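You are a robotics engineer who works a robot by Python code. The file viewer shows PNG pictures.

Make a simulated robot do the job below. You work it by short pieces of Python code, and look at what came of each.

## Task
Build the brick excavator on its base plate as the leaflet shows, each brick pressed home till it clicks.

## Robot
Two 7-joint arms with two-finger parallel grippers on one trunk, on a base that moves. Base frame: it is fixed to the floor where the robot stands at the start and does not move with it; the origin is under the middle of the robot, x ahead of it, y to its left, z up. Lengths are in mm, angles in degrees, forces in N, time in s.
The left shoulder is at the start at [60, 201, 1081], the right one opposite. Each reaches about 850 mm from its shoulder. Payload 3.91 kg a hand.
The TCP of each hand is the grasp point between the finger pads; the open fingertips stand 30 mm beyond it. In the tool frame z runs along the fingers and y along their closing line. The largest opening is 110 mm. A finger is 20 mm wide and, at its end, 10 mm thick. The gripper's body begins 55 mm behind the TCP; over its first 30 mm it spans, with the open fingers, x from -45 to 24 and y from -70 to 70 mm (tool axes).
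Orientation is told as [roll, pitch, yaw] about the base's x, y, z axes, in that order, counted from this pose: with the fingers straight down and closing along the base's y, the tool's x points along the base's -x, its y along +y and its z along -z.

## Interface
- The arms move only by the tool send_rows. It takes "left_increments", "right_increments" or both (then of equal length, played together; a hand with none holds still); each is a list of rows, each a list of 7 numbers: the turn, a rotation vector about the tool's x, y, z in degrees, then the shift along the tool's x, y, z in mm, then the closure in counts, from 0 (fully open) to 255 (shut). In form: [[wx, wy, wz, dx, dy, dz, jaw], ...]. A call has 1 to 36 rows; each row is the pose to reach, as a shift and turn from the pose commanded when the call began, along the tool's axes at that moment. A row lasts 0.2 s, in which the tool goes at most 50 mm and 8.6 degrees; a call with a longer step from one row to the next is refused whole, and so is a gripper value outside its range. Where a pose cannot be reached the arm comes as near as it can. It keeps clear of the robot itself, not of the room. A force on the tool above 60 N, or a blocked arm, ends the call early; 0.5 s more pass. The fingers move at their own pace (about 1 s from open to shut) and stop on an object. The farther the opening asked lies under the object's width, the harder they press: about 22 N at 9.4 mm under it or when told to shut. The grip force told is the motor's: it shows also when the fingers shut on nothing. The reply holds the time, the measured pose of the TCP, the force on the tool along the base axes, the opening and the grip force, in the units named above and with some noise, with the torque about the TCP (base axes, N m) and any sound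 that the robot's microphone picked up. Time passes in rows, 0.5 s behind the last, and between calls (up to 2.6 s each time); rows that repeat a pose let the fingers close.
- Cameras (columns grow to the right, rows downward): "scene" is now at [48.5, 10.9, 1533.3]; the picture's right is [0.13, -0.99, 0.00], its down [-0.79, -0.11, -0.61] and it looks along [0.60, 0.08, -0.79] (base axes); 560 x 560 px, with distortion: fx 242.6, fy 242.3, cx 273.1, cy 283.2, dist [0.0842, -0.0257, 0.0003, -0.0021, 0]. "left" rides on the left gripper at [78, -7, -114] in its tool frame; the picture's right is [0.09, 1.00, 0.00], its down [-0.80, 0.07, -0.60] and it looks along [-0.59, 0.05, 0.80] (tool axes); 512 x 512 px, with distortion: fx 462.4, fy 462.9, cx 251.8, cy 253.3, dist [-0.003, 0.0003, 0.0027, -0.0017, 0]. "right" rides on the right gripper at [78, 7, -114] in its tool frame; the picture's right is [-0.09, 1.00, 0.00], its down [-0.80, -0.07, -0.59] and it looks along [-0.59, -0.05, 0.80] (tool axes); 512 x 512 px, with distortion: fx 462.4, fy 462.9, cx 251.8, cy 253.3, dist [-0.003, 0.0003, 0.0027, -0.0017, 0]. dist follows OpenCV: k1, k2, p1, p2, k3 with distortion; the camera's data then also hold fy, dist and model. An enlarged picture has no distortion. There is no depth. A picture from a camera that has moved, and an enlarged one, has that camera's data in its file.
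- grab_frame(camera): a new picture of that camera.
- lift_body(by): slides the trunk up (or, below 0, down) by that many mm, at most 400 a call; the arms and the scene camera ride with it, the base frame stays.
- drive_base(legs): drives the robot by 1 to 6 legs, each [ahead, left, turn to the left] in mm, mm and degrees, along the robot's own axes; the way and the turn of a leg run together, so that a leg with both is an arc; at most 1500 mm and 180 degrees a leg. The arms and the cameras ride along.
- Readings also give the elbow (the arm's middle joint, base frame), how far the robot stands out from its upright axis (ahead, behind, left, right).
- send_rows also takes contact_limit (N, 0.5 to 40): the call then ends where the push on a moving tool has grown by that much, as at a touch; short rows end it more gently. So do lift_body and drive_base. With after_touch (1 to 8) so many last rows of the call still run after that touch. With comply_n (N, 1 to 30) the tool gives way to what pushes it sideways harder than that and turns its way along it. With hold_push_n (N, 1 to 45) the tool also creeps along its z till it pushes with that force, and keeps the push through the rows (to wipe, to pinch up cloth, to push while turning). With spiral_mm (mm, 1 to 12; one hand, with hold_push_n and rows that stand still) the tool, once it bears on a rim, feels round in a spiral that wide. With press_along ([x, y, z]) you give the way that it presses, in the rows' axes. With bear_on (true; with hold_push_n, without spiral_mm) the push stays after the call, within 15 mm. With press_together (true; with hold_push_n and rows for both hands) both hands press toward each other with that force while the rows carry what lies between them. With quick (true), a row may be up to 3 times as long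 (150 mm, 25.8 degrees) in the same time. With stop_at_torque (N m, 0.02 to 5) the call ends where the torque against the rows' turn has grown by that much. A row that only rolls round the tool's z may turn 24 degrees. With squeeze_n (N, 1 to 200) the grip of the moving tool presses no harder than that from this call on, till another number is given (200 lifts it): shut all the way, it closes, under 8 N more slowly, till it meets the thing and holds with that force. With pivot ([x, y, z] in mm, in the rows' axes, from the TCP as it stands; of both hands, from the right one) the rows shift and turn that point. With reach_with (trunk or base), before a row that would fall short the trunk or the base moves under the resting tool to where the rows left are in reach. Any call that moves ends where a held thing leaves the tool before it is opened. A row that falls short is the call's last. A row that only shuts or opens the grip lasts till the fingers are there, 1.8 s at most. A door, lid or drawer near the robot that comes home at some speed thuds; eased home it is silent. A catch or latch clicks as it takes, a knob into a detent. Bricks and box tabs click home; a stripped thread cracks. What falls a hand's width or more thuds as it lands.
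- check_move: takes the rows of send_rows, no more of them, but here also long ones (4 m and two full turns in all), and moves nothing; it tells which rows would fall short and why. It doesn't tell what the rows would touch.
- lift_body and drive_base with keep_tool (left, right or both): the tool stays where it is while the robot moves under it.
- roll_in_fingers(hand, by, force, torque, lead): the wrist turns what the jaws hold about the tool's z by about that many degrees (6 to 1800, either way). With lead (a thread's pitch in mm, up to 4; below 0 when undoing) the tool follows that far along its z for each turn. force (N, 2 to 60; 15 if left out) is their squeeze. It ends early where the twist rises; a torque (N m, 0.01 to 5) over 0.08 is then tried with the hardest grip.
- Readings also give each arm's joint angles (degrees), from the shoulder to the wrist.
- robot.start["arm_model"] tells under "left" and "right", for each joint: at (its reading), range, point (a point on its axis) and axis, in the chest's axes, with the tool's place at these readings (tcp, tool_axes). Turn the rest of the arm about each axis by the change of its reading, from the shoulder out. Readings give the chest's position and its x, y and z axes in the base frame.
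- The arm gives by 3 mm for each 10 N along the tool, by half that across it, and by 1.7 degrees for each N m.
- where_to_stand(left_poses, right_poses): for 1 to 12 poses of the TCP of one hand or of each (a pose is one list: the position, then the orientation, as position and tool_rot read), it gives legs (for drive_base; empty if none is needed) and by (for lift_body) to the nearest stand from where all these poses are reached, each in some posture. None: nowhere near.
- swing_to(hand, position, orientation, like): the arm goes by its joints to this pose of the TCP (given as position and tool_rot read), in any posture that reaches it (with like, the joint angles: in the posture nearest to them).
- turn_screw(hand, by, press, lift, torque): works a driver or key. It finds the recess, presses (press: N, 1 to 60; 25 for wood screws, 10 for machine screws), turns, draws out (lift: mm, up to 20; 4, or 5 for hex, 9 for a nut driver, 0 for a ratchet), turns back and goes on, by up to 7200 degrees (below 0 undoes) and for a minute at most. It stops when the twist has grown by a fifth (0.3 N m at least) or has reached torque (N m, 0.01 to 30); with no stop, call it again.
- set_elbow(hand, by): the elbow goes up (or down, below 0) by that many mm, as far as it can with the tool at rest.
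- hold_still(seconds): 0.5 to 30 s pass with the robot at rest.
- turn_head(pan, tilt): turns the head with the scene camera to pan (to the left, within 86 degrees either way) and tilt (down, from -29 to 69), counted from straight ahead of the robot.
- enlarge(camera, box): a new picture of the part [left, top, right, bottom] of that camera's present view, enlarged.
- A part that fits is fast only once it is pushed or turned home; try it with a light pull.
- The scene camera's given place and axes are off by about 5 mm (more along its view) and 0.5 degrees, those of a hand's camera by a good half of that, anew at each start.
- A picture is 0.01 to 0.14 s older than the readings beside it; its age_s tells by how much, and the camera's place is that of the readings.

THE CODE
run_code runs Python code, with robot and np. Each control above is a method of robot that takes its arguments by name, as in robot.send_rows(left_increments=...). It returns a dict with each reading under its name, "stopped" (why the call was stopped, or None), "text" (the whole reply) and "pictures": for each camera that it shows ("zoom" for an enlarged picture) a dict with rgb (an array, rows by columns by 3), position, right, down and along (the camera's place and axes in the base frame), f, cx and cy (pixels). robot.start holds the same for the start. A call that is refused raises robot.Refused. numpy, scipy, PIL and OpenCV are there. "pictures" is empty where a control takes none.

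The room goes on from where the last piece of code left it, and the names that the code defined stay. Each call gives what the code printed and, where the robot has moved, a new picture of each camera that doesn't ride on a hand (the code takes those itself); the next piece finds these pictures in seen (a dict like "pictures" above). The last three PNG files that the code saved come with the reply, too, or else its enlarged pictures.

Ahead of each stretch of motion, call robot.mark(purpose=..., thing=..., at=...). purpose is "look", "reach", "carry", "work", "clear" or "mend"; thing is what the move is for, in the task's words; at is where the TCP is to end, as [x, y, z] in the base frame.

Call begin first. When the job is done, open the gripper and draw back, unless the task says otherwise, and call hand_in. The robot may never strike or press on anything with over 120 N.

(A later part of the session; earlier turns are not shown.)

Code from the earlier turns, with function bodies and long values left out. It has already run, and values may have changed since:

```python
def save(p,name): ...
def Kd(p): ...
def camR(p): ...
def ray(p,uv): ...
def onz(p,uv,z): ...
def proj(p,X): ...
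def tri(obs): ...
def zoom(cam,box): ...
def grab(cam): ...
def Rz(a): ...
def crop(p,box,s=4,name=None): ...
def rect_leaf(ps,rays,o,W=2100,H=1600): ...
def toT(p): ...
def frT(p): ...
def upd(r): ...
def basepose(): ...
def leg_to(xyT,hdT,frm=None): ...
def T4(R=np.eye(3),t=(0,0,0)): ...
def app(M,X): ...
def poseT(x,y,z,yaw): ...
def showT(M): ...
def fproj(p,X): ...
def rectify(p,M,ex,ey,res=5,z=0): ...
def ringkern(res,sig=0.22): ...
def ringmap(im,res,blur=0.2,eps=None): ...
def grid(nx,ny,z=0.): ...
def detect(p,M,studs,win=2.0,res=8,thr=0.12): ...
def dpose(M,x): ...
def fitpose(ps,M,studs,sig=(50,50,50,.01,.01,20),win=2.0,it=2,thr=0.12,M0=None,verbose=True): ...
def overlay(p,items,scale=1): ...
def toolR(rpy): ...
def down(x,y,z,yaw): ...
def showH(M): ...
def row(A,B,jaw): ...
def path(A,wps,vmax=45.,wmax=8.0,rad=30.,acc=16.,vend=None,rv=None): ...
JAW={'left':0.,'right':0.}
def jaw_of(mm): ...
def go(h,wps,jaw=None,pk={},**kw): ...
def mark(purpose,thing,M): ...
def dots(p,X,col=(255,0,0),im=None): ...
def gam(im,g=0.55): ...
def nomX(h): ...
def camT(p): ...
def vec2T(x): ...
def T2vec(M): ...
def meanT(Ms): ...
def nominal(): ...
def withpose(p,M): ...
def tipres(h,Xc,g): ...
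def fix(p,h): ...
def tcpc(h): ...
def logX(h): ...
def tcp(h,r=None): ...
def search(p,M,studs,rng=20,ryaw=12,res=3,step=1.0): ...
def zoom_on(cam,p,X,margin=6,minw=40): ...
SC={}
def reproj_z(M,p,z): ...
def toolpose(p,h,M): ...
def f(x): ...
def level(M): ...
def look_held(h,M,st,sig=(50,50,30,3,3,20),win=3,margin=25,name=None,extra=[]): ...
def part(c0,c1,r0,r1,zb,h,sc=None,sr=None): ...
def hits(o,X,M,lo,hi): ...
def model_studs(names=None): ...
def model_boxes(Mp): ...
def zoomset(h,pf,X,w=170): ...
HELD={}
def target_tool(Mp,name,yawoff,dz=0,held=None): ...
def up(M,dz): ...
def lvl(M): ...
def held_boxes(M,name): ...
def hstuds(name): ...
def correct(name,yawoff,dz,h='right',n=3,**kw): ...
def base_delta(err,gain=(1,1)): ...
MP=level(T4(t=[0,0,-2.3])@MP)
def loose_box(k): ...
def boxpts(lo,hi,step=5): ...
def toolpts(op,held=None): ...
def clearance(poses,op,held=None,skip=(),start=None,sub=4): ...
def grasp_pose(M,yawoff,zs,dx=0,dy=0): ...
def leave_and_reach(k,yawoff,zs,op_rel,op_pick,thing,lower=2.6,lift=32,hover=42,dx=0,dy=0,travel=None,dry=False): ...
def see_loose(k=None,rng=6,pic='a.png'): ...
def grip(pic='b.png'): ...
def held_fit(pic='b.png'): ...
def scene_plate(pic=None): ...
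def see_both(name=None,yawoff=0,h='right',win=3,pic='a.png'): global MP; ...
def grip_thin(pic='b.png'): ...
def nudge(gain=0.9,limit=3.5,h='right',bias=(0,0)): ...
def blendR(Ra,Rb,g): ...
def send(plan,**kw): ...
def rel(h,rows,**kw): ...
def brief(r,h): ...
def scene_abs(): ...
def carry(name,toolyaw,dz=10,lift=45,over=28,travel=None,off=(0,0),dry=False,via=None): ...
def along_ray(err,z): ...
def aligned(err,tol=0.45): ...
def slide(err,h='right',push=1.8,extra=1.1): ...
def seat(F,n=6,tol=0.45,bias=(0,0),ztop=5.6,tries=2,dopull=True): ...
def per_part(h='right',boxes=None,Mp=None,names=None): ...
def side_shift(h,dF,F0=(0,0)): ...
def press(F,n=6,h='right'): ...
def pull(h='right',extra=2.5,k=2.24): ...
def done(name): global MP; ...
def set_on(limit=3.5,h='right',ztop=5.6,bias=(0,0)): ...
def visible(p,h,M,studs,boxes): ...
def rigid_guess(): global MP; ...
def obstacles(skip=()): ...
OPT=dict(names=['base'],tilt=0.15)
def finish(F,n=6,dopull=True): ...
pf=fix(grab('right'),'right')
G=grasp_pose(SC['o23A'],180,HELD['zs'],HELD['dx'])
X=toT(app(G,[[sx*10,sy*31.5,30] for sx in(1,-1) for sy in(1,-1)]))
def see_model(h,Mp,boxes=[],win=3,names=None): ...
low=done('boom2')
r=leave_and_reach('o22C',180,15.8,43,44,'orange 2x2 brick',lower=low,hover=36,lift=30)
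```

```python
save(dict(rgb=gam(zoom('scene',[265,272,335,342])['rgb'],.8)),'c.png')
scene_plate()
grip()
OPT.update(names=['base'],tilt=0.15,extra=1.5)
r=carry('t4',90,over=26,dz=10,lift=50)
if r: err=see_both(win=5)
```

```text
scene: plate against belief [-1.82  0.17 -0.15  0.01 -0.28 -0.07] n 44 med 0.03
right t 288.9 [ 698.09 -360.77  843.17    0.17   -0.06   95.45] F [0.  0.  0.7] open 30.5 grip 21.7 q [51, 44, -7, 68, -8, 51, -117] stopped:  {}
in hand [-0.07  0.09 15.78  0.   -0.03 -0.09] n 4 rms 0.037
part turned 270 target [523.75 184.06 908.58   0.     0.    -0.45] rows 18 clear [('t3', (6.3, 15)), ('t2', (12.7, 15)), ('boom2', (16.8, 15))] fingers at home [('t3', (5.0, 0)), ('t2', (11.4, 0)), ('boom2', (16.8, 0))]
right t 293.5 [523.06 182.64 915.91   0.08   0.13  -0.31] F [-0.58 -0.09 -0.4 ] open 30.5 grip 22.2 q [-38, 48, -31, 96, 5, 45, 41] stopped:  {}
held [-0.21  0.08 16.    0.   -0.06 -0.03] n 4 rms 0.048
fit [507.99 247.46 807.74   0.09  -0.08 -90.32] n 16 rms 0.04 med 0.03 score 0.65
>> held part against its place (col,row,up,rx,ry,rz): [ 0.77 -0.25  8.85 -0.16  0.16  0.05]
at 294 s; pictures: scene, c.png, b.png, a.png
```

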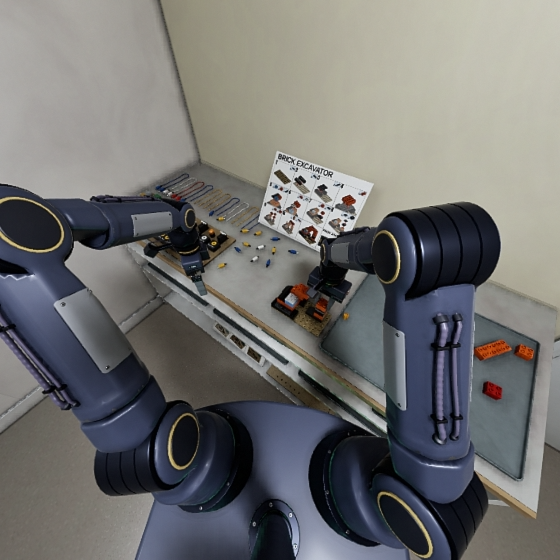

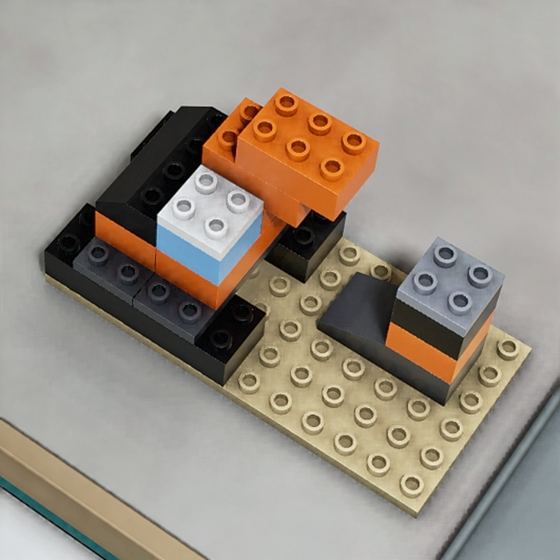

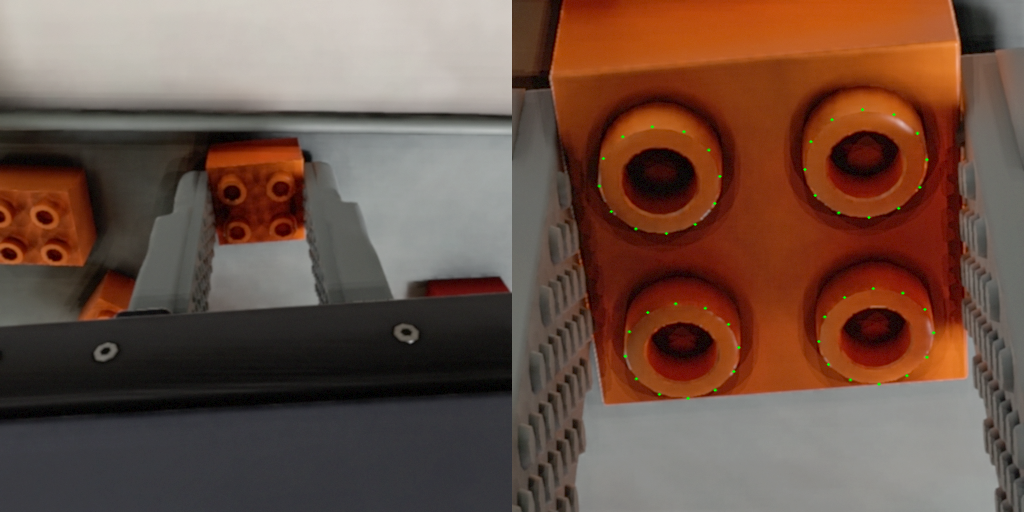

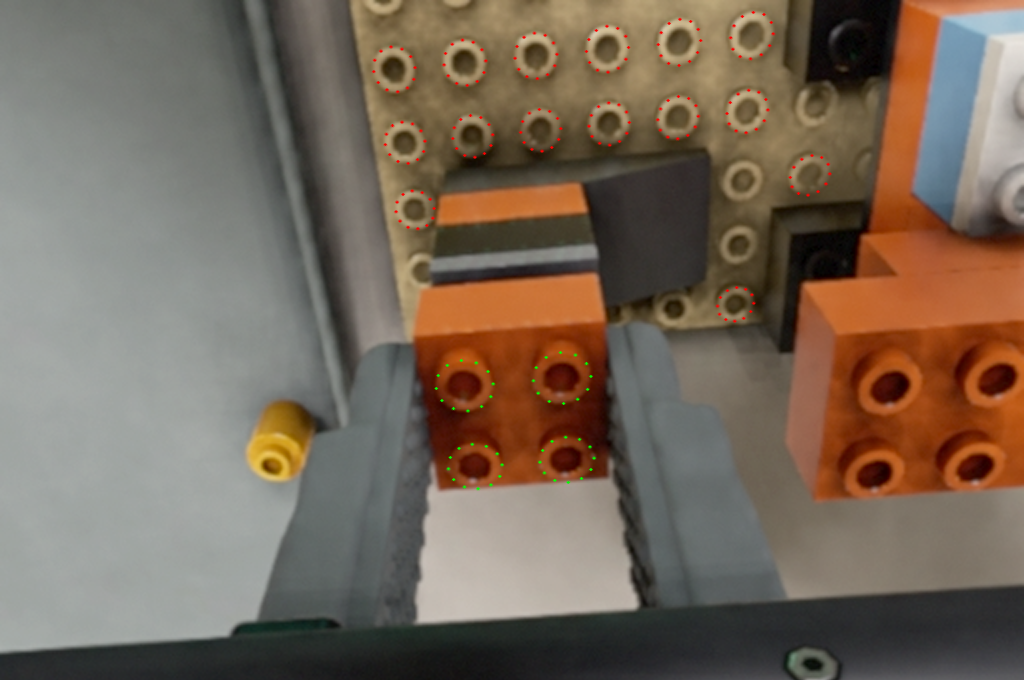

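```python
ok=seat(18,n=5)
```

```text
right t 295.1 [524.54 184.39 912.94   0.17   0.03  -0.27] F [-0.74 -0.24  0.4 ] open 30.5 grip 22.2 q [-37, 49, -31, 96, 5, 44, 41] stopped: stopped in row 5 (right hand): the force on the tool changed by as much as was asked; the  {}
held [-0.22  0.08 16.03  0.   -0.06 -0.02] n 4 rms 0.046
fit [507.98 249.61 809.1    0.16  -0.03 -90.32] n 24 rms 0.04 med 0.03 score 0.65
>> held part against its place (col,row,up,rx,ry,rz): [ 1.04  1.38  4.53 -0.13  0.2   0.06]
LOG hover [ 0.77 -0.25] got [1.04 1.38 4.53]
right t 296.2 [522.15 186.7  910.99   0.02   0.    -0.42] F [ 1.17 -1.12  2.7 ] open 30.5 grip 22.0 q [-38, 49, -31, 96, 5, 44, 42] stopped:  {}
held [-0.24  0.07 16.05  0.   -0.05 -0.02] n 4 rms 0.045
fit [507.09 250.77 808.07   0.12  -0.09 -90.55] n 23 rms 0.05 med 0.02 score 0.65
>> held part against its place (col,row,up,rx,ry,rz): [-0.03  0.1   3.54 -0.07  0.11  0.15]
right t 297.4 [521.88 184.55 909.57   0.23  -0.07  -0.38] F [ 0.12 -2.1  17.6 ] open 30.5 grip 21.8 q [-37, 50, -30, 97, 5, 43, 41] stopped:  {'heard': 'click'}
held [-0.24  0.07 16.04 -0.   -0.06 -0.01] n 4 rms 0.046
fit [506.87 248.78 809.75   0.42  -0.36 -90.62] n 16 rms 0.04 med 0.03 score 0.65
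>> held part against its place (col,row,up,rx,ry,rz): [ 0.46  0.57  0.05 -0.3   0.59  0.24]
right t 298.3 [520.67 186.69 911.25  -0.03   0.11  -0.42] F [-1.11  0.45 -1.5 ] open 30.5 grip 21.5 q [-38, 49, -30, 96, 5, 44, 42] stopped:  {}
held [-0.25  0.08 16.06  0.   -0.06 -0.01] n 4 rms 0.046
fit [505.51 250.39 810.73   0.49  -0.87 -90.69] n 16 rms 0.03 med 0.02 score 0.65
>> held part against its place (col,row,up,rx,ry,rz): [ 0.71  0.85  0.16 -0.54  0.84  0.28]
HOME
at 298 s; pictures: scene, a.png
```

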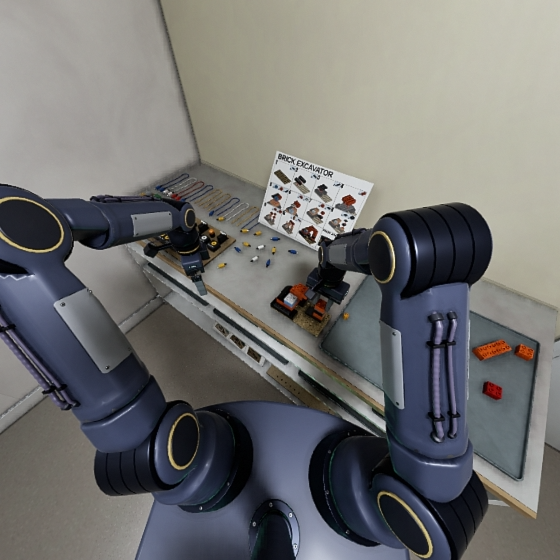

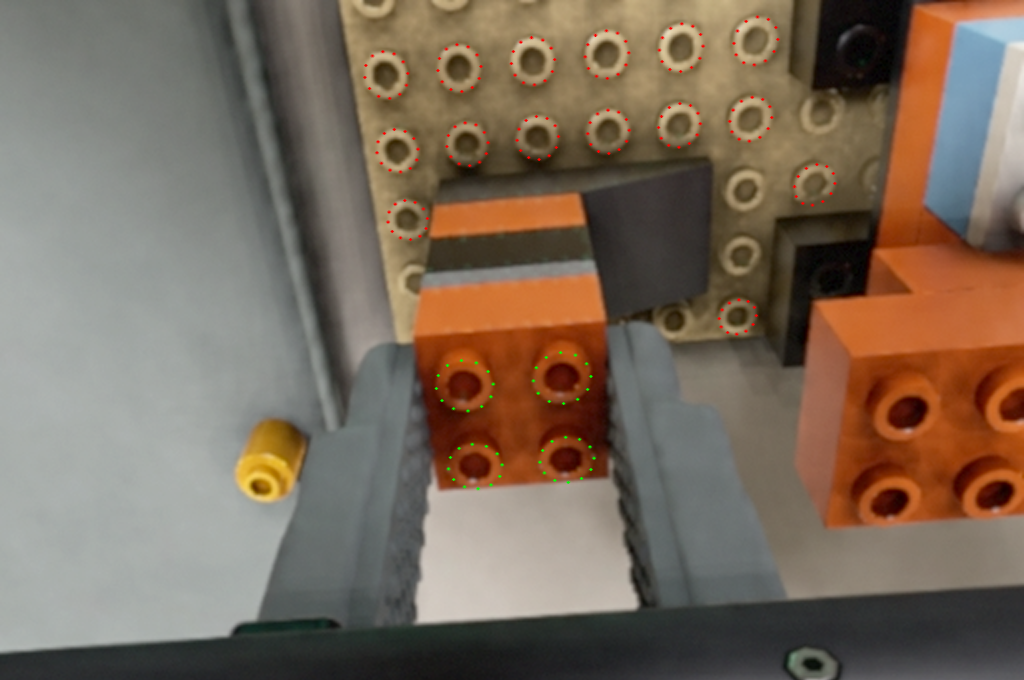

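```python
low=done('t4')
r=leave_and_reach('o22B',0,15.0,42,44,'orange 2x2 brick',lower=low,hover=36,lift=28)
see_loose()
```

```text
lifted 2.1
rows 18 clear [('t4', (2.3, 1)), ('t3', (9.0, 0)), ('boom2', (10.5, 0))] [('t4', (16.2, 0)), ('o22B', (21.8, 14)), ('o26', (30.5, 14))]
right t 299.2 [519.1  186.5  909.03  -0.02   0.2   -0.36] F [ 1.23  0.37 -0.8 ] open 41.6 grip 0.1 q [-38, 50, -30, 97, 5, 44, 41] stopped:  {}
right t 303.9 [ 779.56 -351.57  878.65    0.09    0.03  -91.89] F [ 0.84  0.2  -0.9 ] open 44.0 grip 0.0 q [35, 60, -46, 41, 29, 71, 59] stopped:  {}
fit [ 776.67 -349.43  827.63    0.     -0.    -92.07] n 4 rms 0.02 med 0.02 score 0.52
moved by [-2.89  1.41  1.33  0.   -0.   -0.12] score 0.47
grasp clearance [('o26', (21.2, 0)), ('rimR', (25.6, 0)), ('rimF', (31.1, 0))]
at 304 s; pictures: scene, a.png
```

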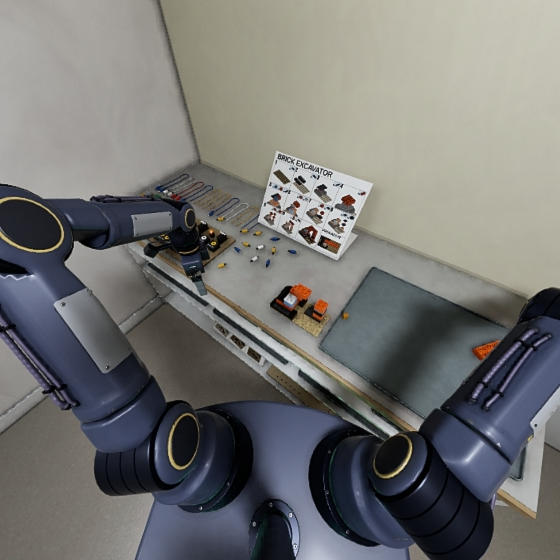

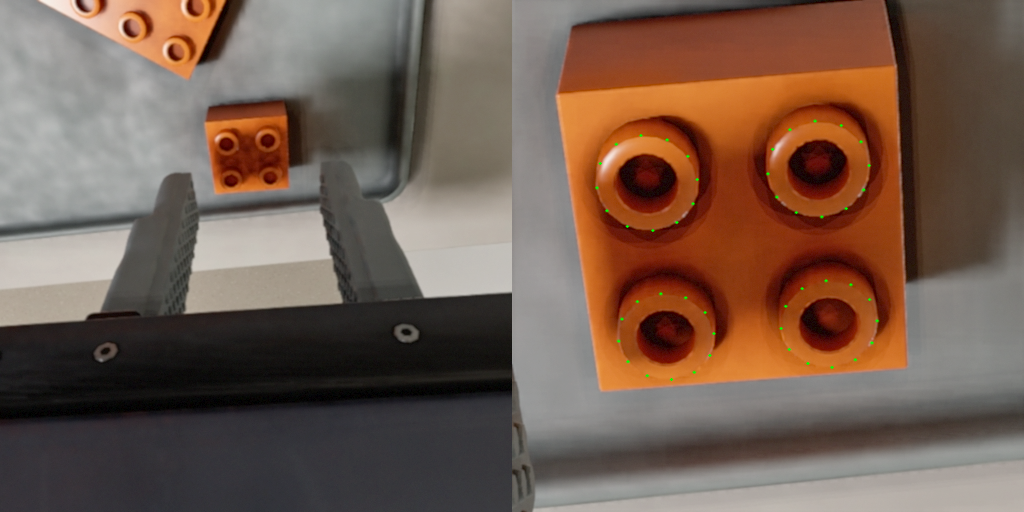

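```python
scene_plate()
grip()
r=carry('t5',90,over=26,dz=10,lift=50)
if r: err=see_both(win=5)
```

```text
scene: plate against belief [-1.89 -1.03 -0.02 -0.05 -0.26 -0.07] n 43 med 0.04
right t 306.2 [ 778.19 -350.02  841.16    0.19    0.16  -92.45] F [-0.02 -0.32  0.7 ] open 30.8 grip 21.5 q [36, 62, -44, 42, 30, 68, 59] stopped:  {}
in hand [-0.84  0.11 14.71 -0.01 -0.04  0.42] n 4 rms 0.057
part turned 90 target [519.91 186.1  926.71   0.     0.    -0.27] rows 19 clear [('t4', (6.3, 16)), ('o26', (19.4, 0)), ('boom2', (22.6, 16))] fingers at home [('t4', (3.9, 0)), ('boom2', (18.8, 0)), ('t3', (23.1, 0))]
right t 311.1 [520.3  186.29 936.42   0.31  -0.11  -0.27] F [-0.41 -0.48 -0.8 ] open 30.8 grip 22.0 q [-39, 46, -31, 96, 4, 47, 42] stopped:  {}
held [-1.1   0.1  15.2  -0.01 -0.06  0.39] n 4 rms 0.054
fit [506.09 250.03 809.23   0.11  -0.05 -90.73] n 24 rms 0.04 med 0.02 score 0.66
>> held part against its place (col,row,up,rx,ry,rz): [-0.54  0.38  9.5   0.06  0.37  0.08]
at 311 s; pictures: scene, b.png, a.png
```

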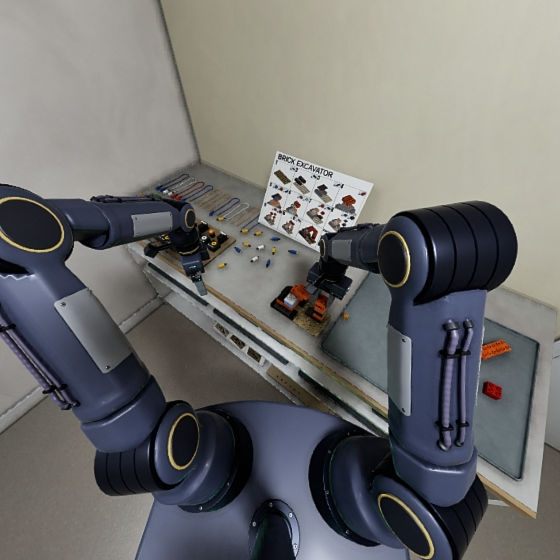

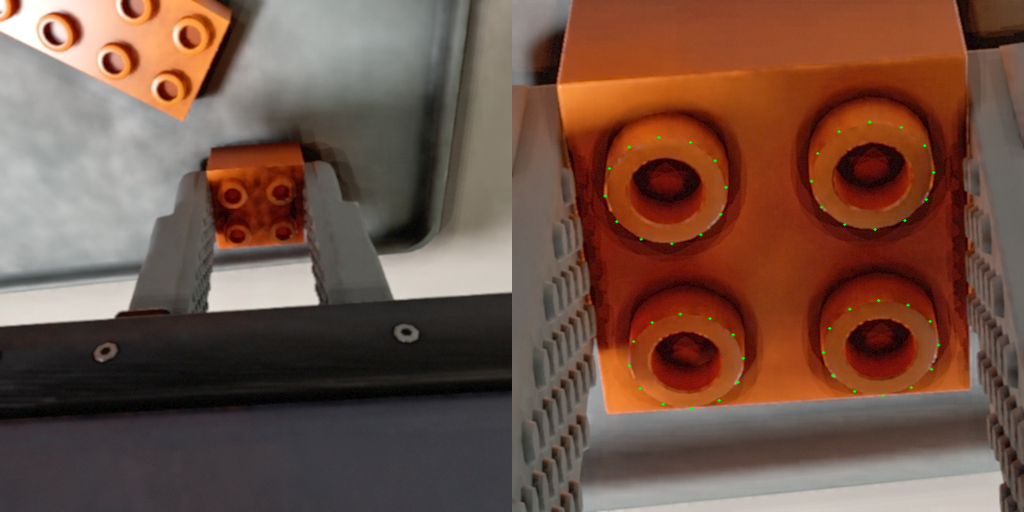

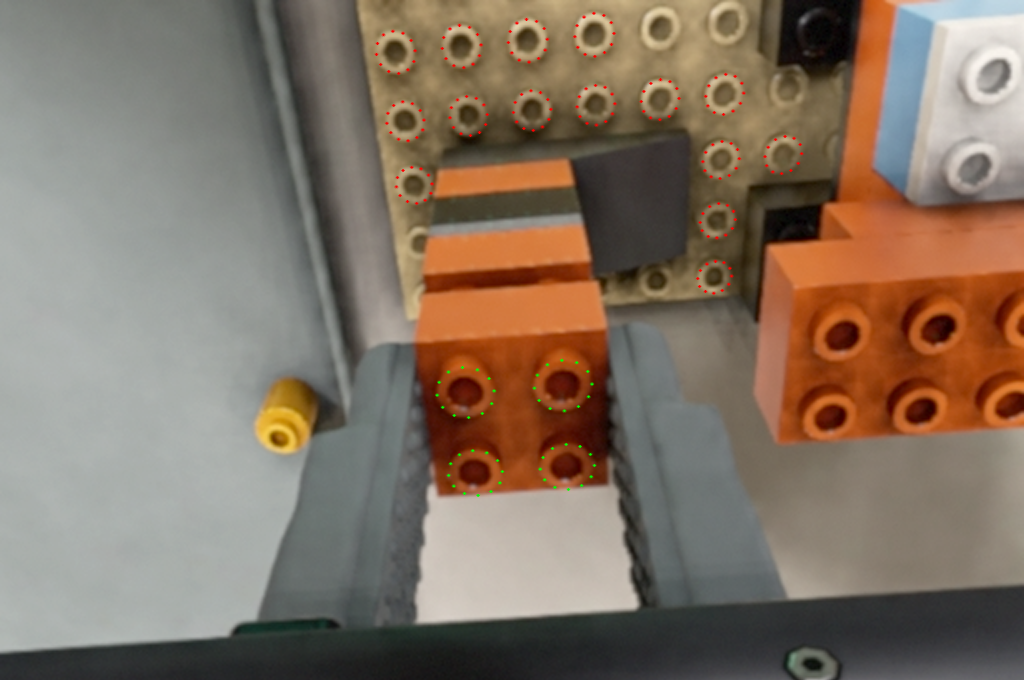

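```python
ok=seat(18,n=5,bias=(-0.4,0))
```

```text
right t 312.5 [519.58 186.8  932.03   0.29  -0.12  -0.32] F [-0.45 -0.57  0.2 ] open 30.8 grip 22.1 q [-39, 47, -31, 96, 4, 46, 42] stopped: stopped in row 4 (right hand): the force on the tool changed by as much as was asked; the  {}
held [-1.14  0.1  15.27 -0.01 -0.06  0.38] n 4 rms 0.053
fit [505.5  250.13 809.64   0.13  -0.09 -90.79] n 27 rms 0.04 med 0.02 score 0.65
>> held part against its place (col,row,up,rx,ry,rz): [-0.89  0.36  4.59  0.05  0.39  0.09]
LOG hover [-0.54  0.38] got [-0.89  0.36  4.59]
right t 313.4 [519.79 186.49 930.71   0.4   -0.19  -0.22] F [0.99 0.57 4.7 ] open 30.8 grip 21.5 q [-39, 47, -31, 97, 4, 46, 42] stopped:  {}
held [-1.14  0.11 15.26 -0.01 -0.06  0.38] n 4 rms 0.052
fit [506.03 250.35 808.68   0.12  -0.06 -90.71] n 26 rms 0.04 med 0.02 score 0.65
>> held part against its place (col,row,up,rx,ry,rz): [-0.44 -0.03  4.28  0.13  0.47  0.11]
right t 314.3 [518.41 184.64 930.1    0.48  -0.04  -0.34] F [0.1  2.66 4.6 ] open 30.8 grip 21.4 q [-39, 47, -31, 97, 4, 46, 42] stopped:  {}
held [-1.13  0.11 15.25 -0.01 -0.07  0.37] n 4 rms 0.053
fit [504.81 249.55 809.02   0.08  -0.1  -91.08] n 26 rms 0.04 med 0.02 score 0.65
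>> held part against its place (col,row,up,rx,ry,rz): [0.59 0.1  3.29 0.02 0.59 0.37]
NOT ALIGNED
at 314 s; pictures: scene, a.png
```

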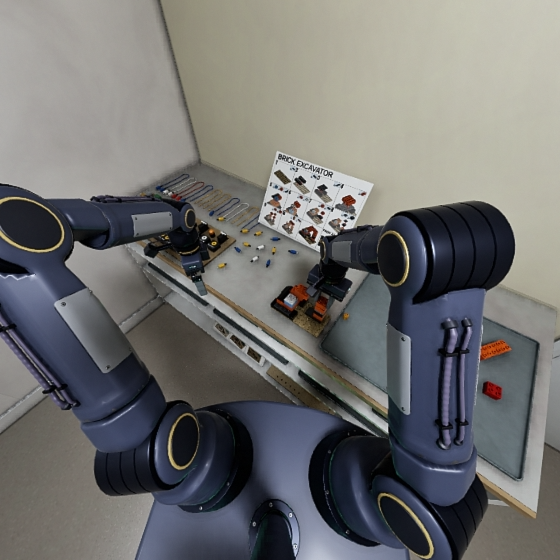

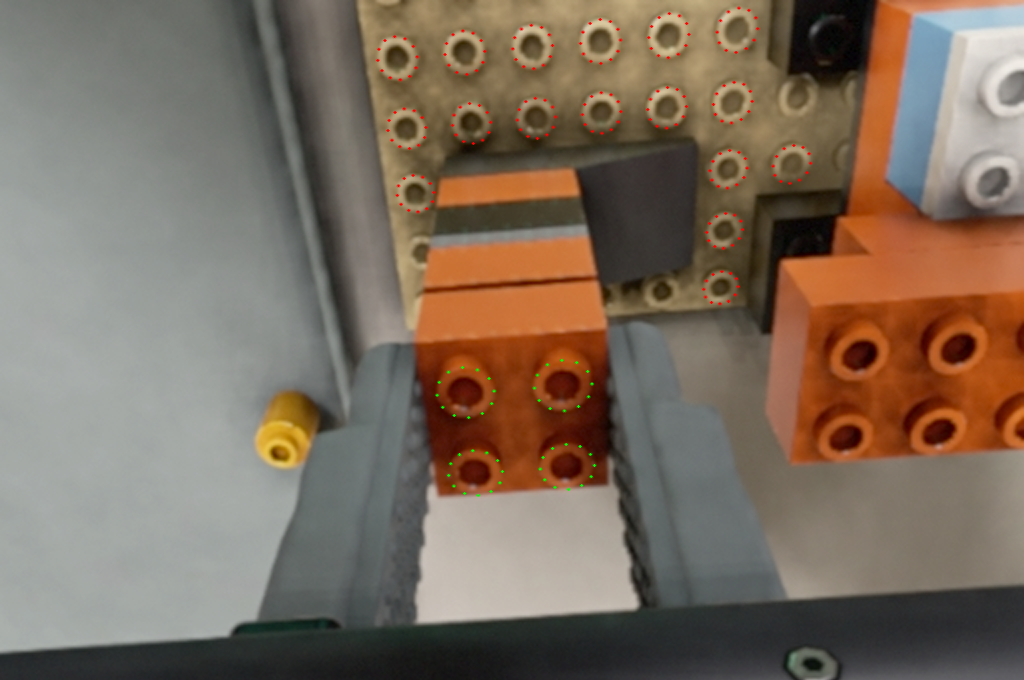

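```python
ok=finish(18,5)
```

```text
right t 315.5 [518.37 184.51 926.1    0.23  -0.02  -0.25] F [-0.87  0.24 18.7 ] open 30.8 grip 21.9 q [-39, 47, -31, 97, 4, 46, 42] stopped:  {'heard': 'click'}
held [-1.14  0.03 15.21 -0.02 -0.06  0.36] n 4 rms 0.053
fit [504.72 249.16 808.06   0.38  -0.4  -91.02] n 26 rms 0.03 med 0.02 score 0.65
>> held part against its place (col,row,up,rx,ry,rz): [ 1.01  0.63 -0.13 -0.3   0.66  0.42]
right t 316.3 [519.33 183.09 929.46  -0.39  -0.    -0.24] F [ 0.28 -0.11 -0.9 ] open 30.8 grip 21.5 q [-39, 47, -31, 97, 4, 47, 42] stopped:  {}
held [-1.14  0.04 15.2  -0.03 -0.06  0.35] n 4 rms 0.052
fit [505.64 246.48 810.64   0.46  -0.96 -90.93] n 26 rms 0.03 med 0.02 score 0.65
>> held part against its place (col,row,up,rx,ry,rz): [ 0.93  0.69  0.02 -0.39  0.59  0.35]
HOME
at 316 s; pictures: scene, a.png
```

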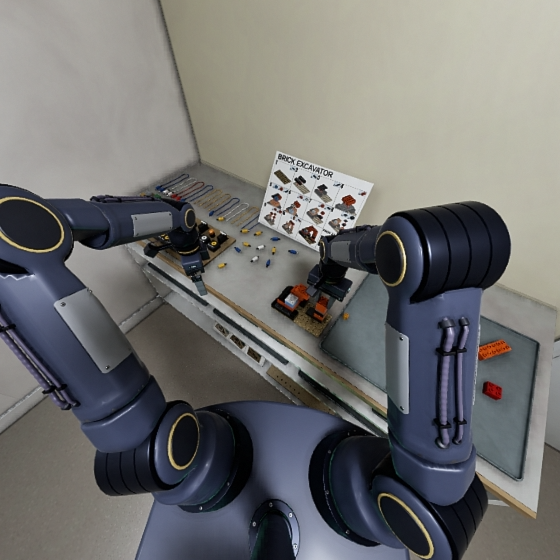

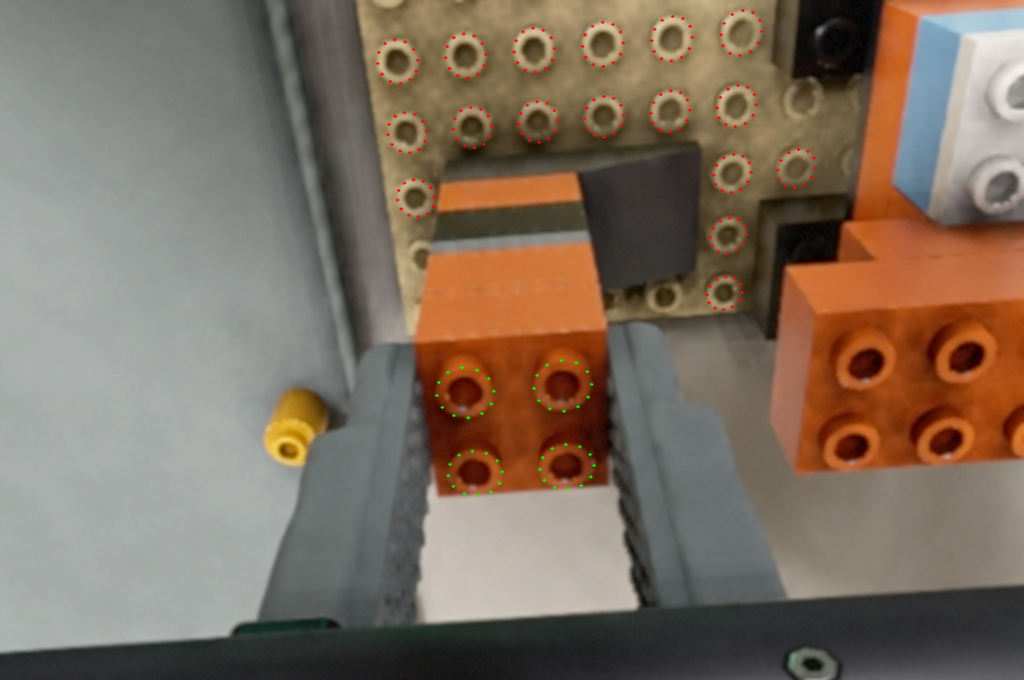

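```python
low=done('t5')
SC['round']=poseT(575.3,113.5,826.3,0)
h='right'; A=tcp(h); A1=A@T4(t=[0,0,low]); G=grasp_pose(SC['round'],0,18.5)
ps=path(A1,[up(lvl(A1),32),up(G,A1[2,3]+24-G[2,3]),up(G,34)],vmax=40,acc=14,rad=22)
print(len(ps),clearance(ps,42,start=A1)[:3],clearance(ps[2:]+[G],28,skip=['round'])[:4])
```

```text
lifted 2.1
8 [('t5', (4.1, 1)), ('t4', (7.8, 0)), ('boom2', (14.9, 0))] [('rimL', (2.8, 5)), ('t5', (13.2, 0)), ('t4', (16.3, 5)), ('base', (18.7, 5))]
at 316 s; pictures: none, as the robot has not moved
```

```python
robot.mark(purpose='clear',thing=HELD['thing'],at=[float(v) for v in A1[:3,3]])
send({h:([A1,A1],[JAW[h],jaw_of(42)])})
HELD.update(thing='yellow round brick',k='round',yawoff=0,zs=18.5,dx=0,dy=0,op=28)
mark('reach',HELD['thing'],G)
send({h:(ps,[jaw_of(42)]*3+[jaw_of(28)]*(len(ps)-3))})
see_loose()
```

```text
right t 317.3 [517.3  184.29 927.41  -0.42   0.03  -0.29] F [-0.22  0.52 -0.6 ] open 41.5 grip 0.1 q [-39, 47, -31, 97, 4, 46, 42] stopped:  {}
right t 319.3 [578.26 111.72 878.38   0.03   0.02  -0.27] F [-0.8  -0.11 -0.2 ] open 27.6 grip 0.1 q [-24, 49, -30, 97, 3, 39, 30] stopped:  {}
fit [575.17 113.63 826.3    0.     0.     0.  ] n 1 rms 0.00 med 0.00 score 0.57
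moved by [-0.13  0.13  0.    0.    0.    0.  ] score 0.51
grasp clearance [('rimL', (2.8, 0)), ('t5', (14.5, 0)), ('t4', (16.1, 0))]
at 319 s; pictures: scene, a.png
```

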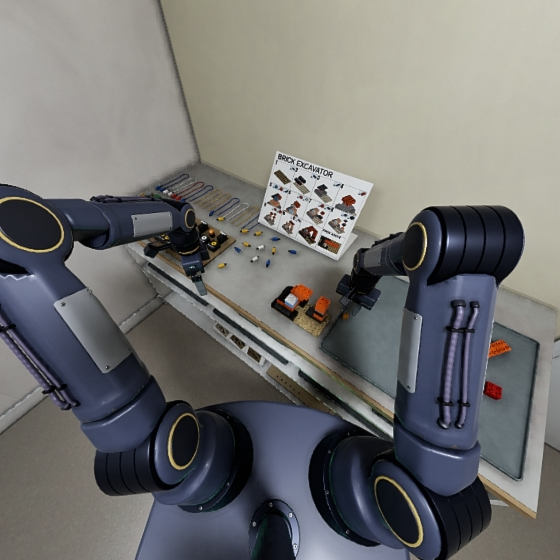

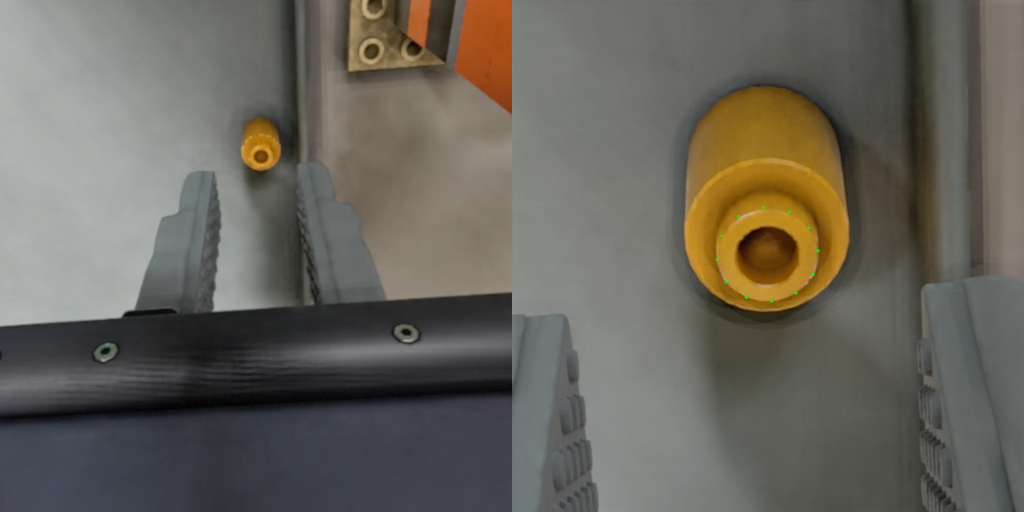

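```python
G=grasp_pose(SC['round'],0,18.5); A=tcp(h)
mark('reach',HELD['thing'],G)
send({h:(path(A,[up(G,18),G],vmax=14,acc=7,rad=10),JAW[h])})
see_loose(rng=4,pic=None)
v=T2vec(np.linalg.inv(tcp(h))@grasp_pose(SC['round'],0,18.5)); print(v)
c=v[:2]*0.6 if np.abs(v[:2]).max()>0.8 else np.zeros(2)
rows=([[0,0,0,c[0],c[1],0,JAW[h]]] if c.any() else [])+[[0,0,0,c[0],c[1],0,jaw_of(4)]]
r=rel(h,rows)
held_fit('a.png')
```

```text
right t 320.8 [576.59 115.75 845.89   0.1   -0.08  -0.35] F [ 0.18 -0.61  0.2 ] open 27.6 grip 0.0 q [-22, 53, -29, 97, 4, 35, 30] stopped:  {}
fit [577.16 115.11 826.3    0.     0.     0.  ] n 1 rms 0.00 med 0.00 score 0.54
moved by [ 1.98  1.48 -0.    0.    0.    0.  ] score 0.48
grasp clearance [('rimL', (2.8, 0)), ('t5', (16.5, 0)), ('t4', (17.9, 0))]
[-0.57 -0.64  1.09  0.1   0.08 -0.35]
right t 321.5 [575.08 115.21 844.58   0.03   0.01   0.14] F [ 0.09 -1.11  0.4 ] open 14.5 grip 22.1 q [-22, 53, -28, 97, 4, 35, 30] stopped:  {}
in hand [-0.82  0.14 18.32 -0.   -0.    0.  ] n 1 rms 0.000
at 322 s; pictures: scene, a.png
```

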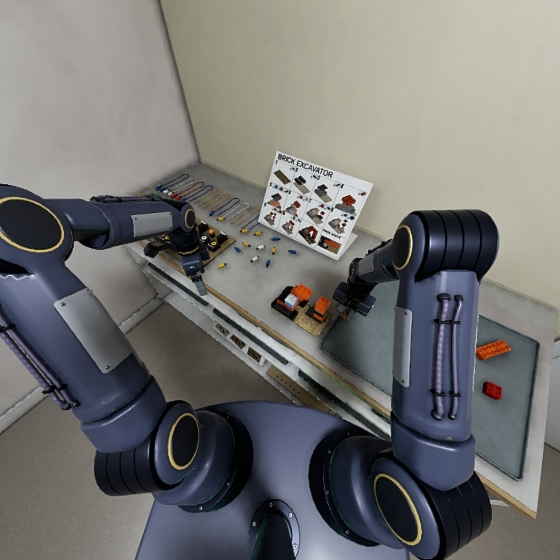

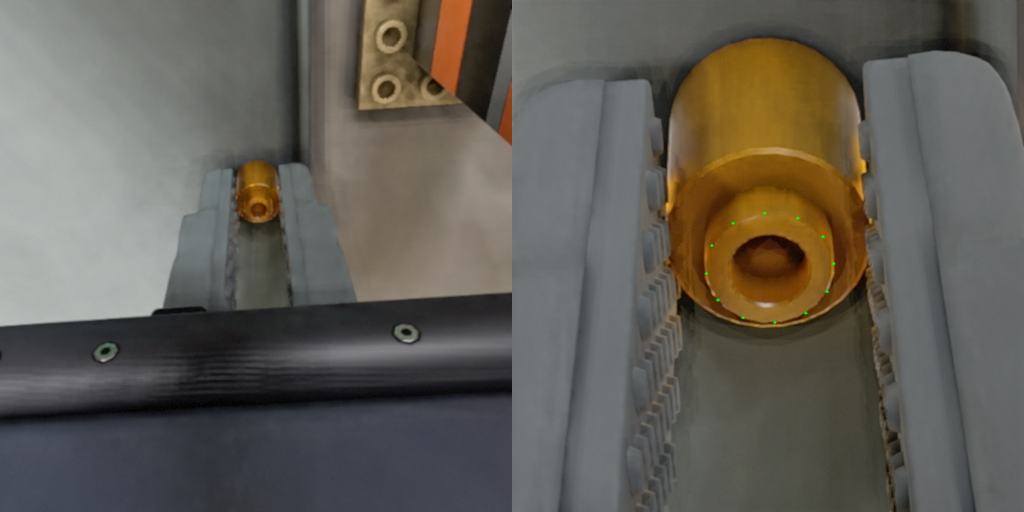

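```python
scene_plate()
OPT.update(names=None,tilt=0.4,extra=0.7)
r=carry('round',90,dz=12,lift=118,travel=972)
if r: err=see_both(win=5)
```

```text
scene: plate against belief [-1.72  0.77 -0.05  0.04 -0.22 -0.06] n 44 med 0.04
part turned 90 target [481.48 286.74 917.52   0.     0.    -0.93] rows 11 clear [('white', (8.3, 8)), ('t5', (12.5, 3)), ('boom2', (13.5, 6))] fingers at home [('white', (7.5, 0)), ('boom2', (13.8, 0)), ('blue', (13.9, 0))]
right t 324.0 [482.44 286.08 931.02  -0.2   -0.07  -0.87] F [-0.26 -0.11  1.  ] open 14.4 grip 21.7 q [-46, 57, -28, 83, 7, 54, 53] stopped:  {}
held [-0.96  0.13 18.32  0.    0.    0.  ] n 1 rms 0.000
fit [505.09 247.97 807.71   0.07  -0.28 -90.87] n 40 rms 0.07 med 0.04 score 0.58
>> held part against its place (col,row,up,rx,ry,rz): [ 2.7   1.88 15.59 -0.01  0.09  0.01]
at 324 s; pictures: scene, a.png
```

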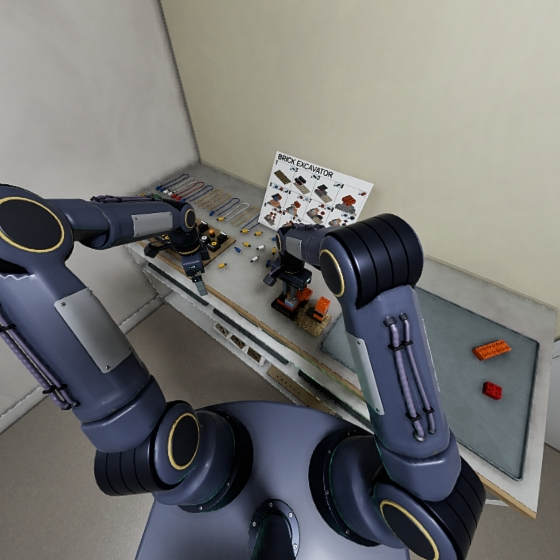

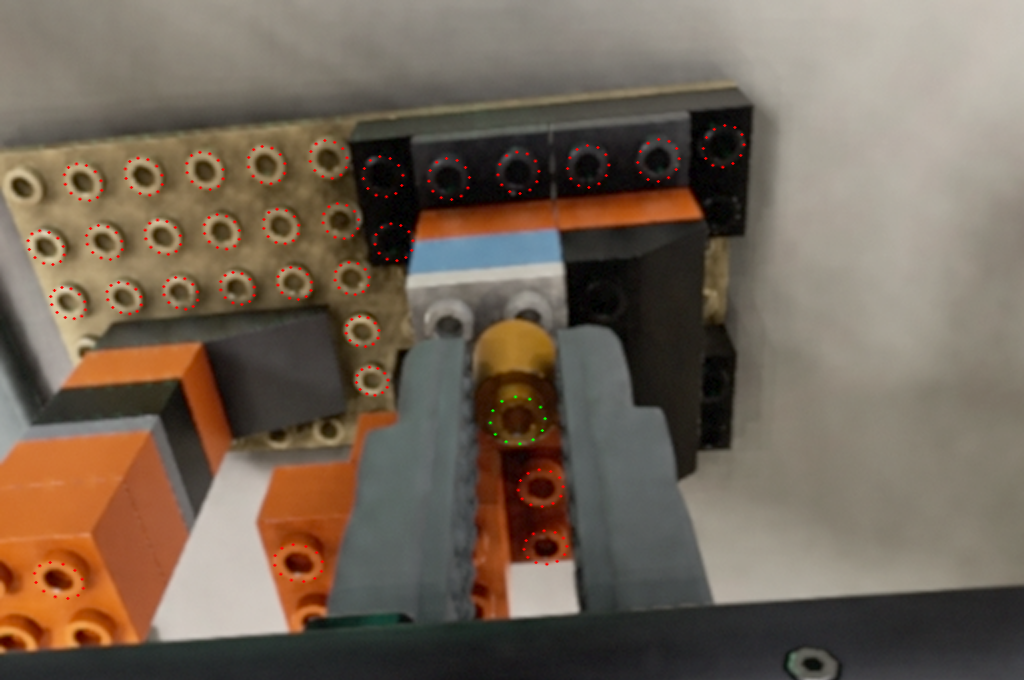

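```python
def set_on(limit=3.5,h='right',ztop=5.6,bias=(0,0)):
    name=HELD['name']; A=tcp(h); B0=target_tool(MP@T4(t=[bias[0],bias[1],0]),name,0,0); v=T2vec(np.linalg.inv(A)@B0); dz=v[2]
    c=v[:2]-np.sign(v[:2])*np.minimum(0.35*np.abs(v[:2]),1.1)
    def rw(z,t=1): return [v[3]*.4,v[4]*.4,v[5]*.6,c[0]*t,c[1]*t,dz-z,JAW[h]]
    z0_=min(dz-0.2,ztop+1.5); rows=([rw((dz+z0_)/2,.8)] if dz-z0_>5 else [])+[rw(z0_)]+[rw(z) for z in np.arange(min(z0_-1,ztop),-3.5,-1.5)]
    mark('work',HELD['thing'],B0)
    return rel(h,rows,contact_limit=limit)
r=set_on(limit=2.5,ztop=6.2); err=see_both(); print(along_ray(err,3.35),along_ray(err,4.45))
save(dict(rgb=gam(zoom('right',[195,110,315,230])['rgb'],.6)),'b.png')
```

```text
right t 325.4 [479.02 287.95 921.41  -0.17   0.01  -0.84] F [-1.91  0.88  0.3 ] open 14.4 grip 21.8 q [-45, 58, -28, 83, 7, 52, 53] stopped: stopped in row 5 (right hand): the force on the tool changed by as much as was asked; the  {}
held [-0.92  0.13 18.32 -0.    0.    0.  ] n 1 rms 0.000
fit [504.11 247.66 809.    -0.08  -0.25 -90.87] n 36 rms 0.06 med 0.03 score 0.58
>> held part against its place (col,row,up,rx,ry,rz): [ 0.44 -0.91  4.63  0.07  0.08  0.03]
[ 0.48 -0.13] [ 0.44 -0.8 ]
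at 325 s; pictures: scene, a.png, b.png
```

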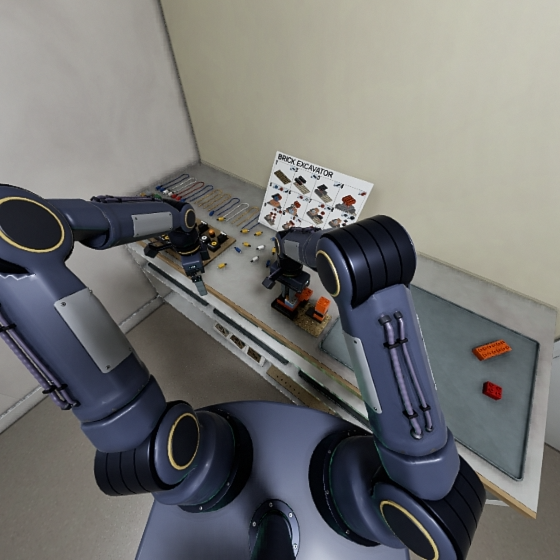

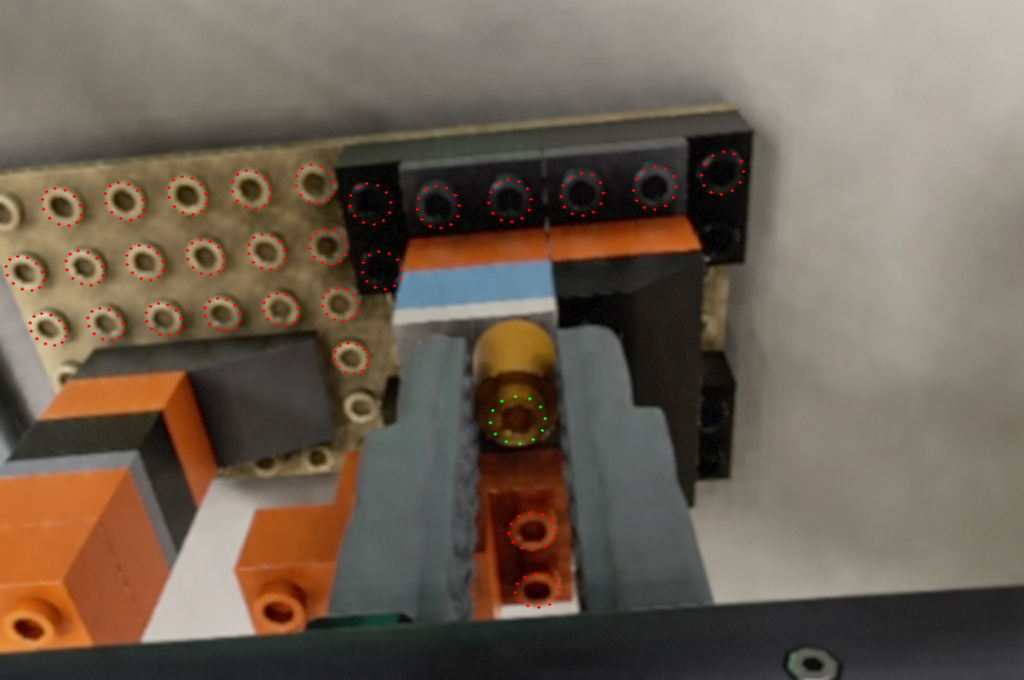

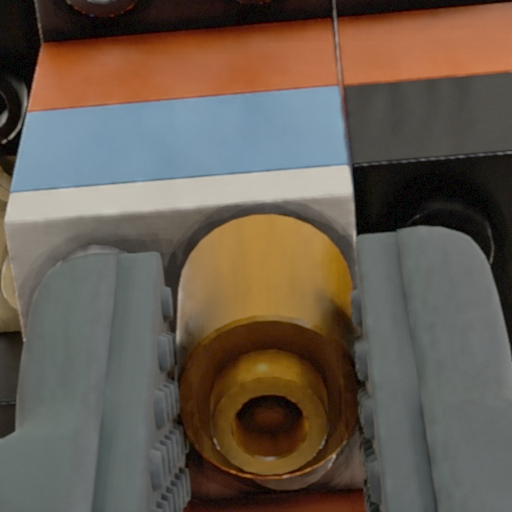

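```python
r=slide(err,push=1.2,extra=0.9); err=see_both(); print(along_ray(err,3.35),along_ray(err,4.45))
```

```text
right t 326.4 [479.88 288.75 921.18  -0.18   0.03  -0.91] F [-0.37  0.69  1.7 ] open 14.4 grip 22.3 q [-45, 58, -28, 83, 7, 52, 53] stopped:  {}
held [-0.92  0.13 18.32  0.    0.    0.  ] n 1 rms 0.000
fit [504.05 247.82 809.61  -0.03  -0.21 -90.87] n 40 rms 0.08 med 0.03 score 0.57
>> held part against its place (col,row,up,rx,ry,rz): [-0.3   0.08  3.78  0.    0.03 -0.04]
[-0.28  0.34] [-0.32 -0.33]
at 326 s; pictures: scene, a.png
```

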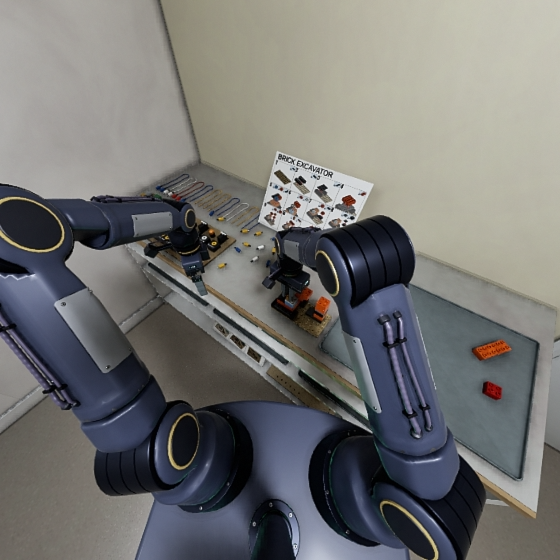

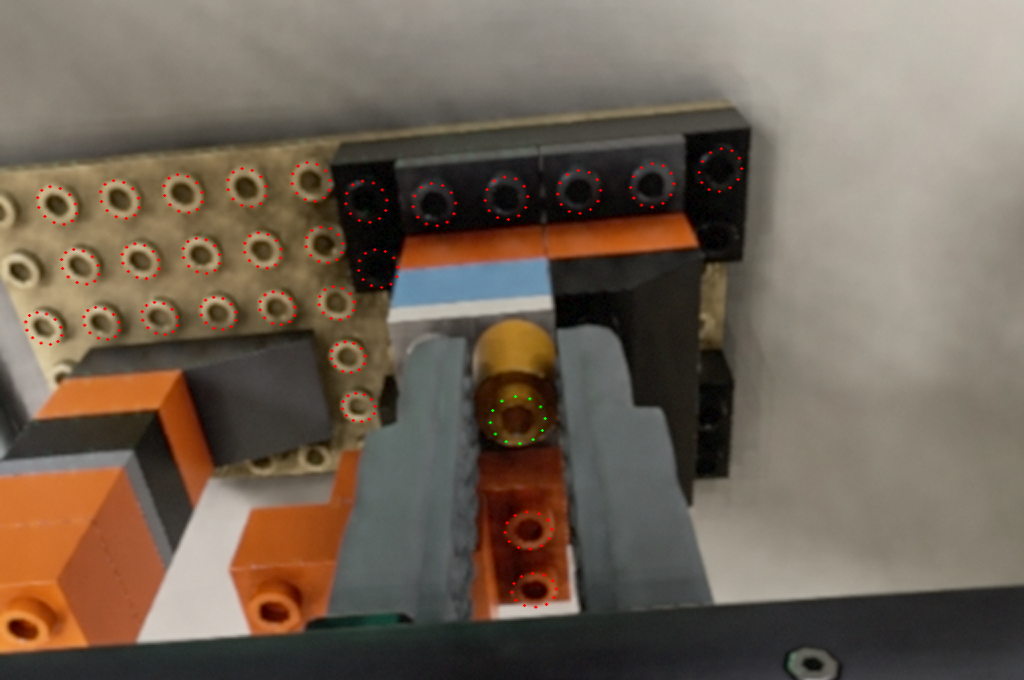

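```python
ok=finish(10,5)
save(dict(rgb=gam(zoom('right',[195,110,315,230])['rgb'],.6)),'b.png')
```

```text
right t 327.5 [480.44 289.3  916.61  -0.13   0.    -0.91] F [-1.47 -1.78  9.8 ] open 14.4 grip 22.0 q [-45, 59, -28, 83, 7, 52, 53] stopped:  {'heard': 'click'}
held [-0.92  0.13 18.32  0.    0.    0.  ] n 1 rms 0.000
fit [504.66 248.38 808.59   0.03  -0.17 -90.91] n 34 rms 0.06 med 0.02 score 0.58
>> held part against its place (col,row,up,rx,ry,rz): [-0.36  0.11  0.23 -0.03  0.04 -0.  ]
right t 327.9 [480.44 289.58 916.69  -0.18   0.03  -0.93] F [ 0.15 -0.17  0.3 ] open 14.4 grip 22.0 q [-45, 59, -28, 83, 7, 52, 53] stopped:  {}
held [-0.93  0.13 18.32 -0.    0.    0.  ] n 1 rms 0.000
fit [504.63 248.6  808.58   0.    -0.21 -90.93] n 33 rms 0.06 med 0.02 score 0.59
>> held part against its place (col,row,up,rx,ry,rz): [-0.32  0.08  0.33 -0.03  0.04  0.  ]
HOME
at 328 s; pictures: scene, a.png, b.png
```

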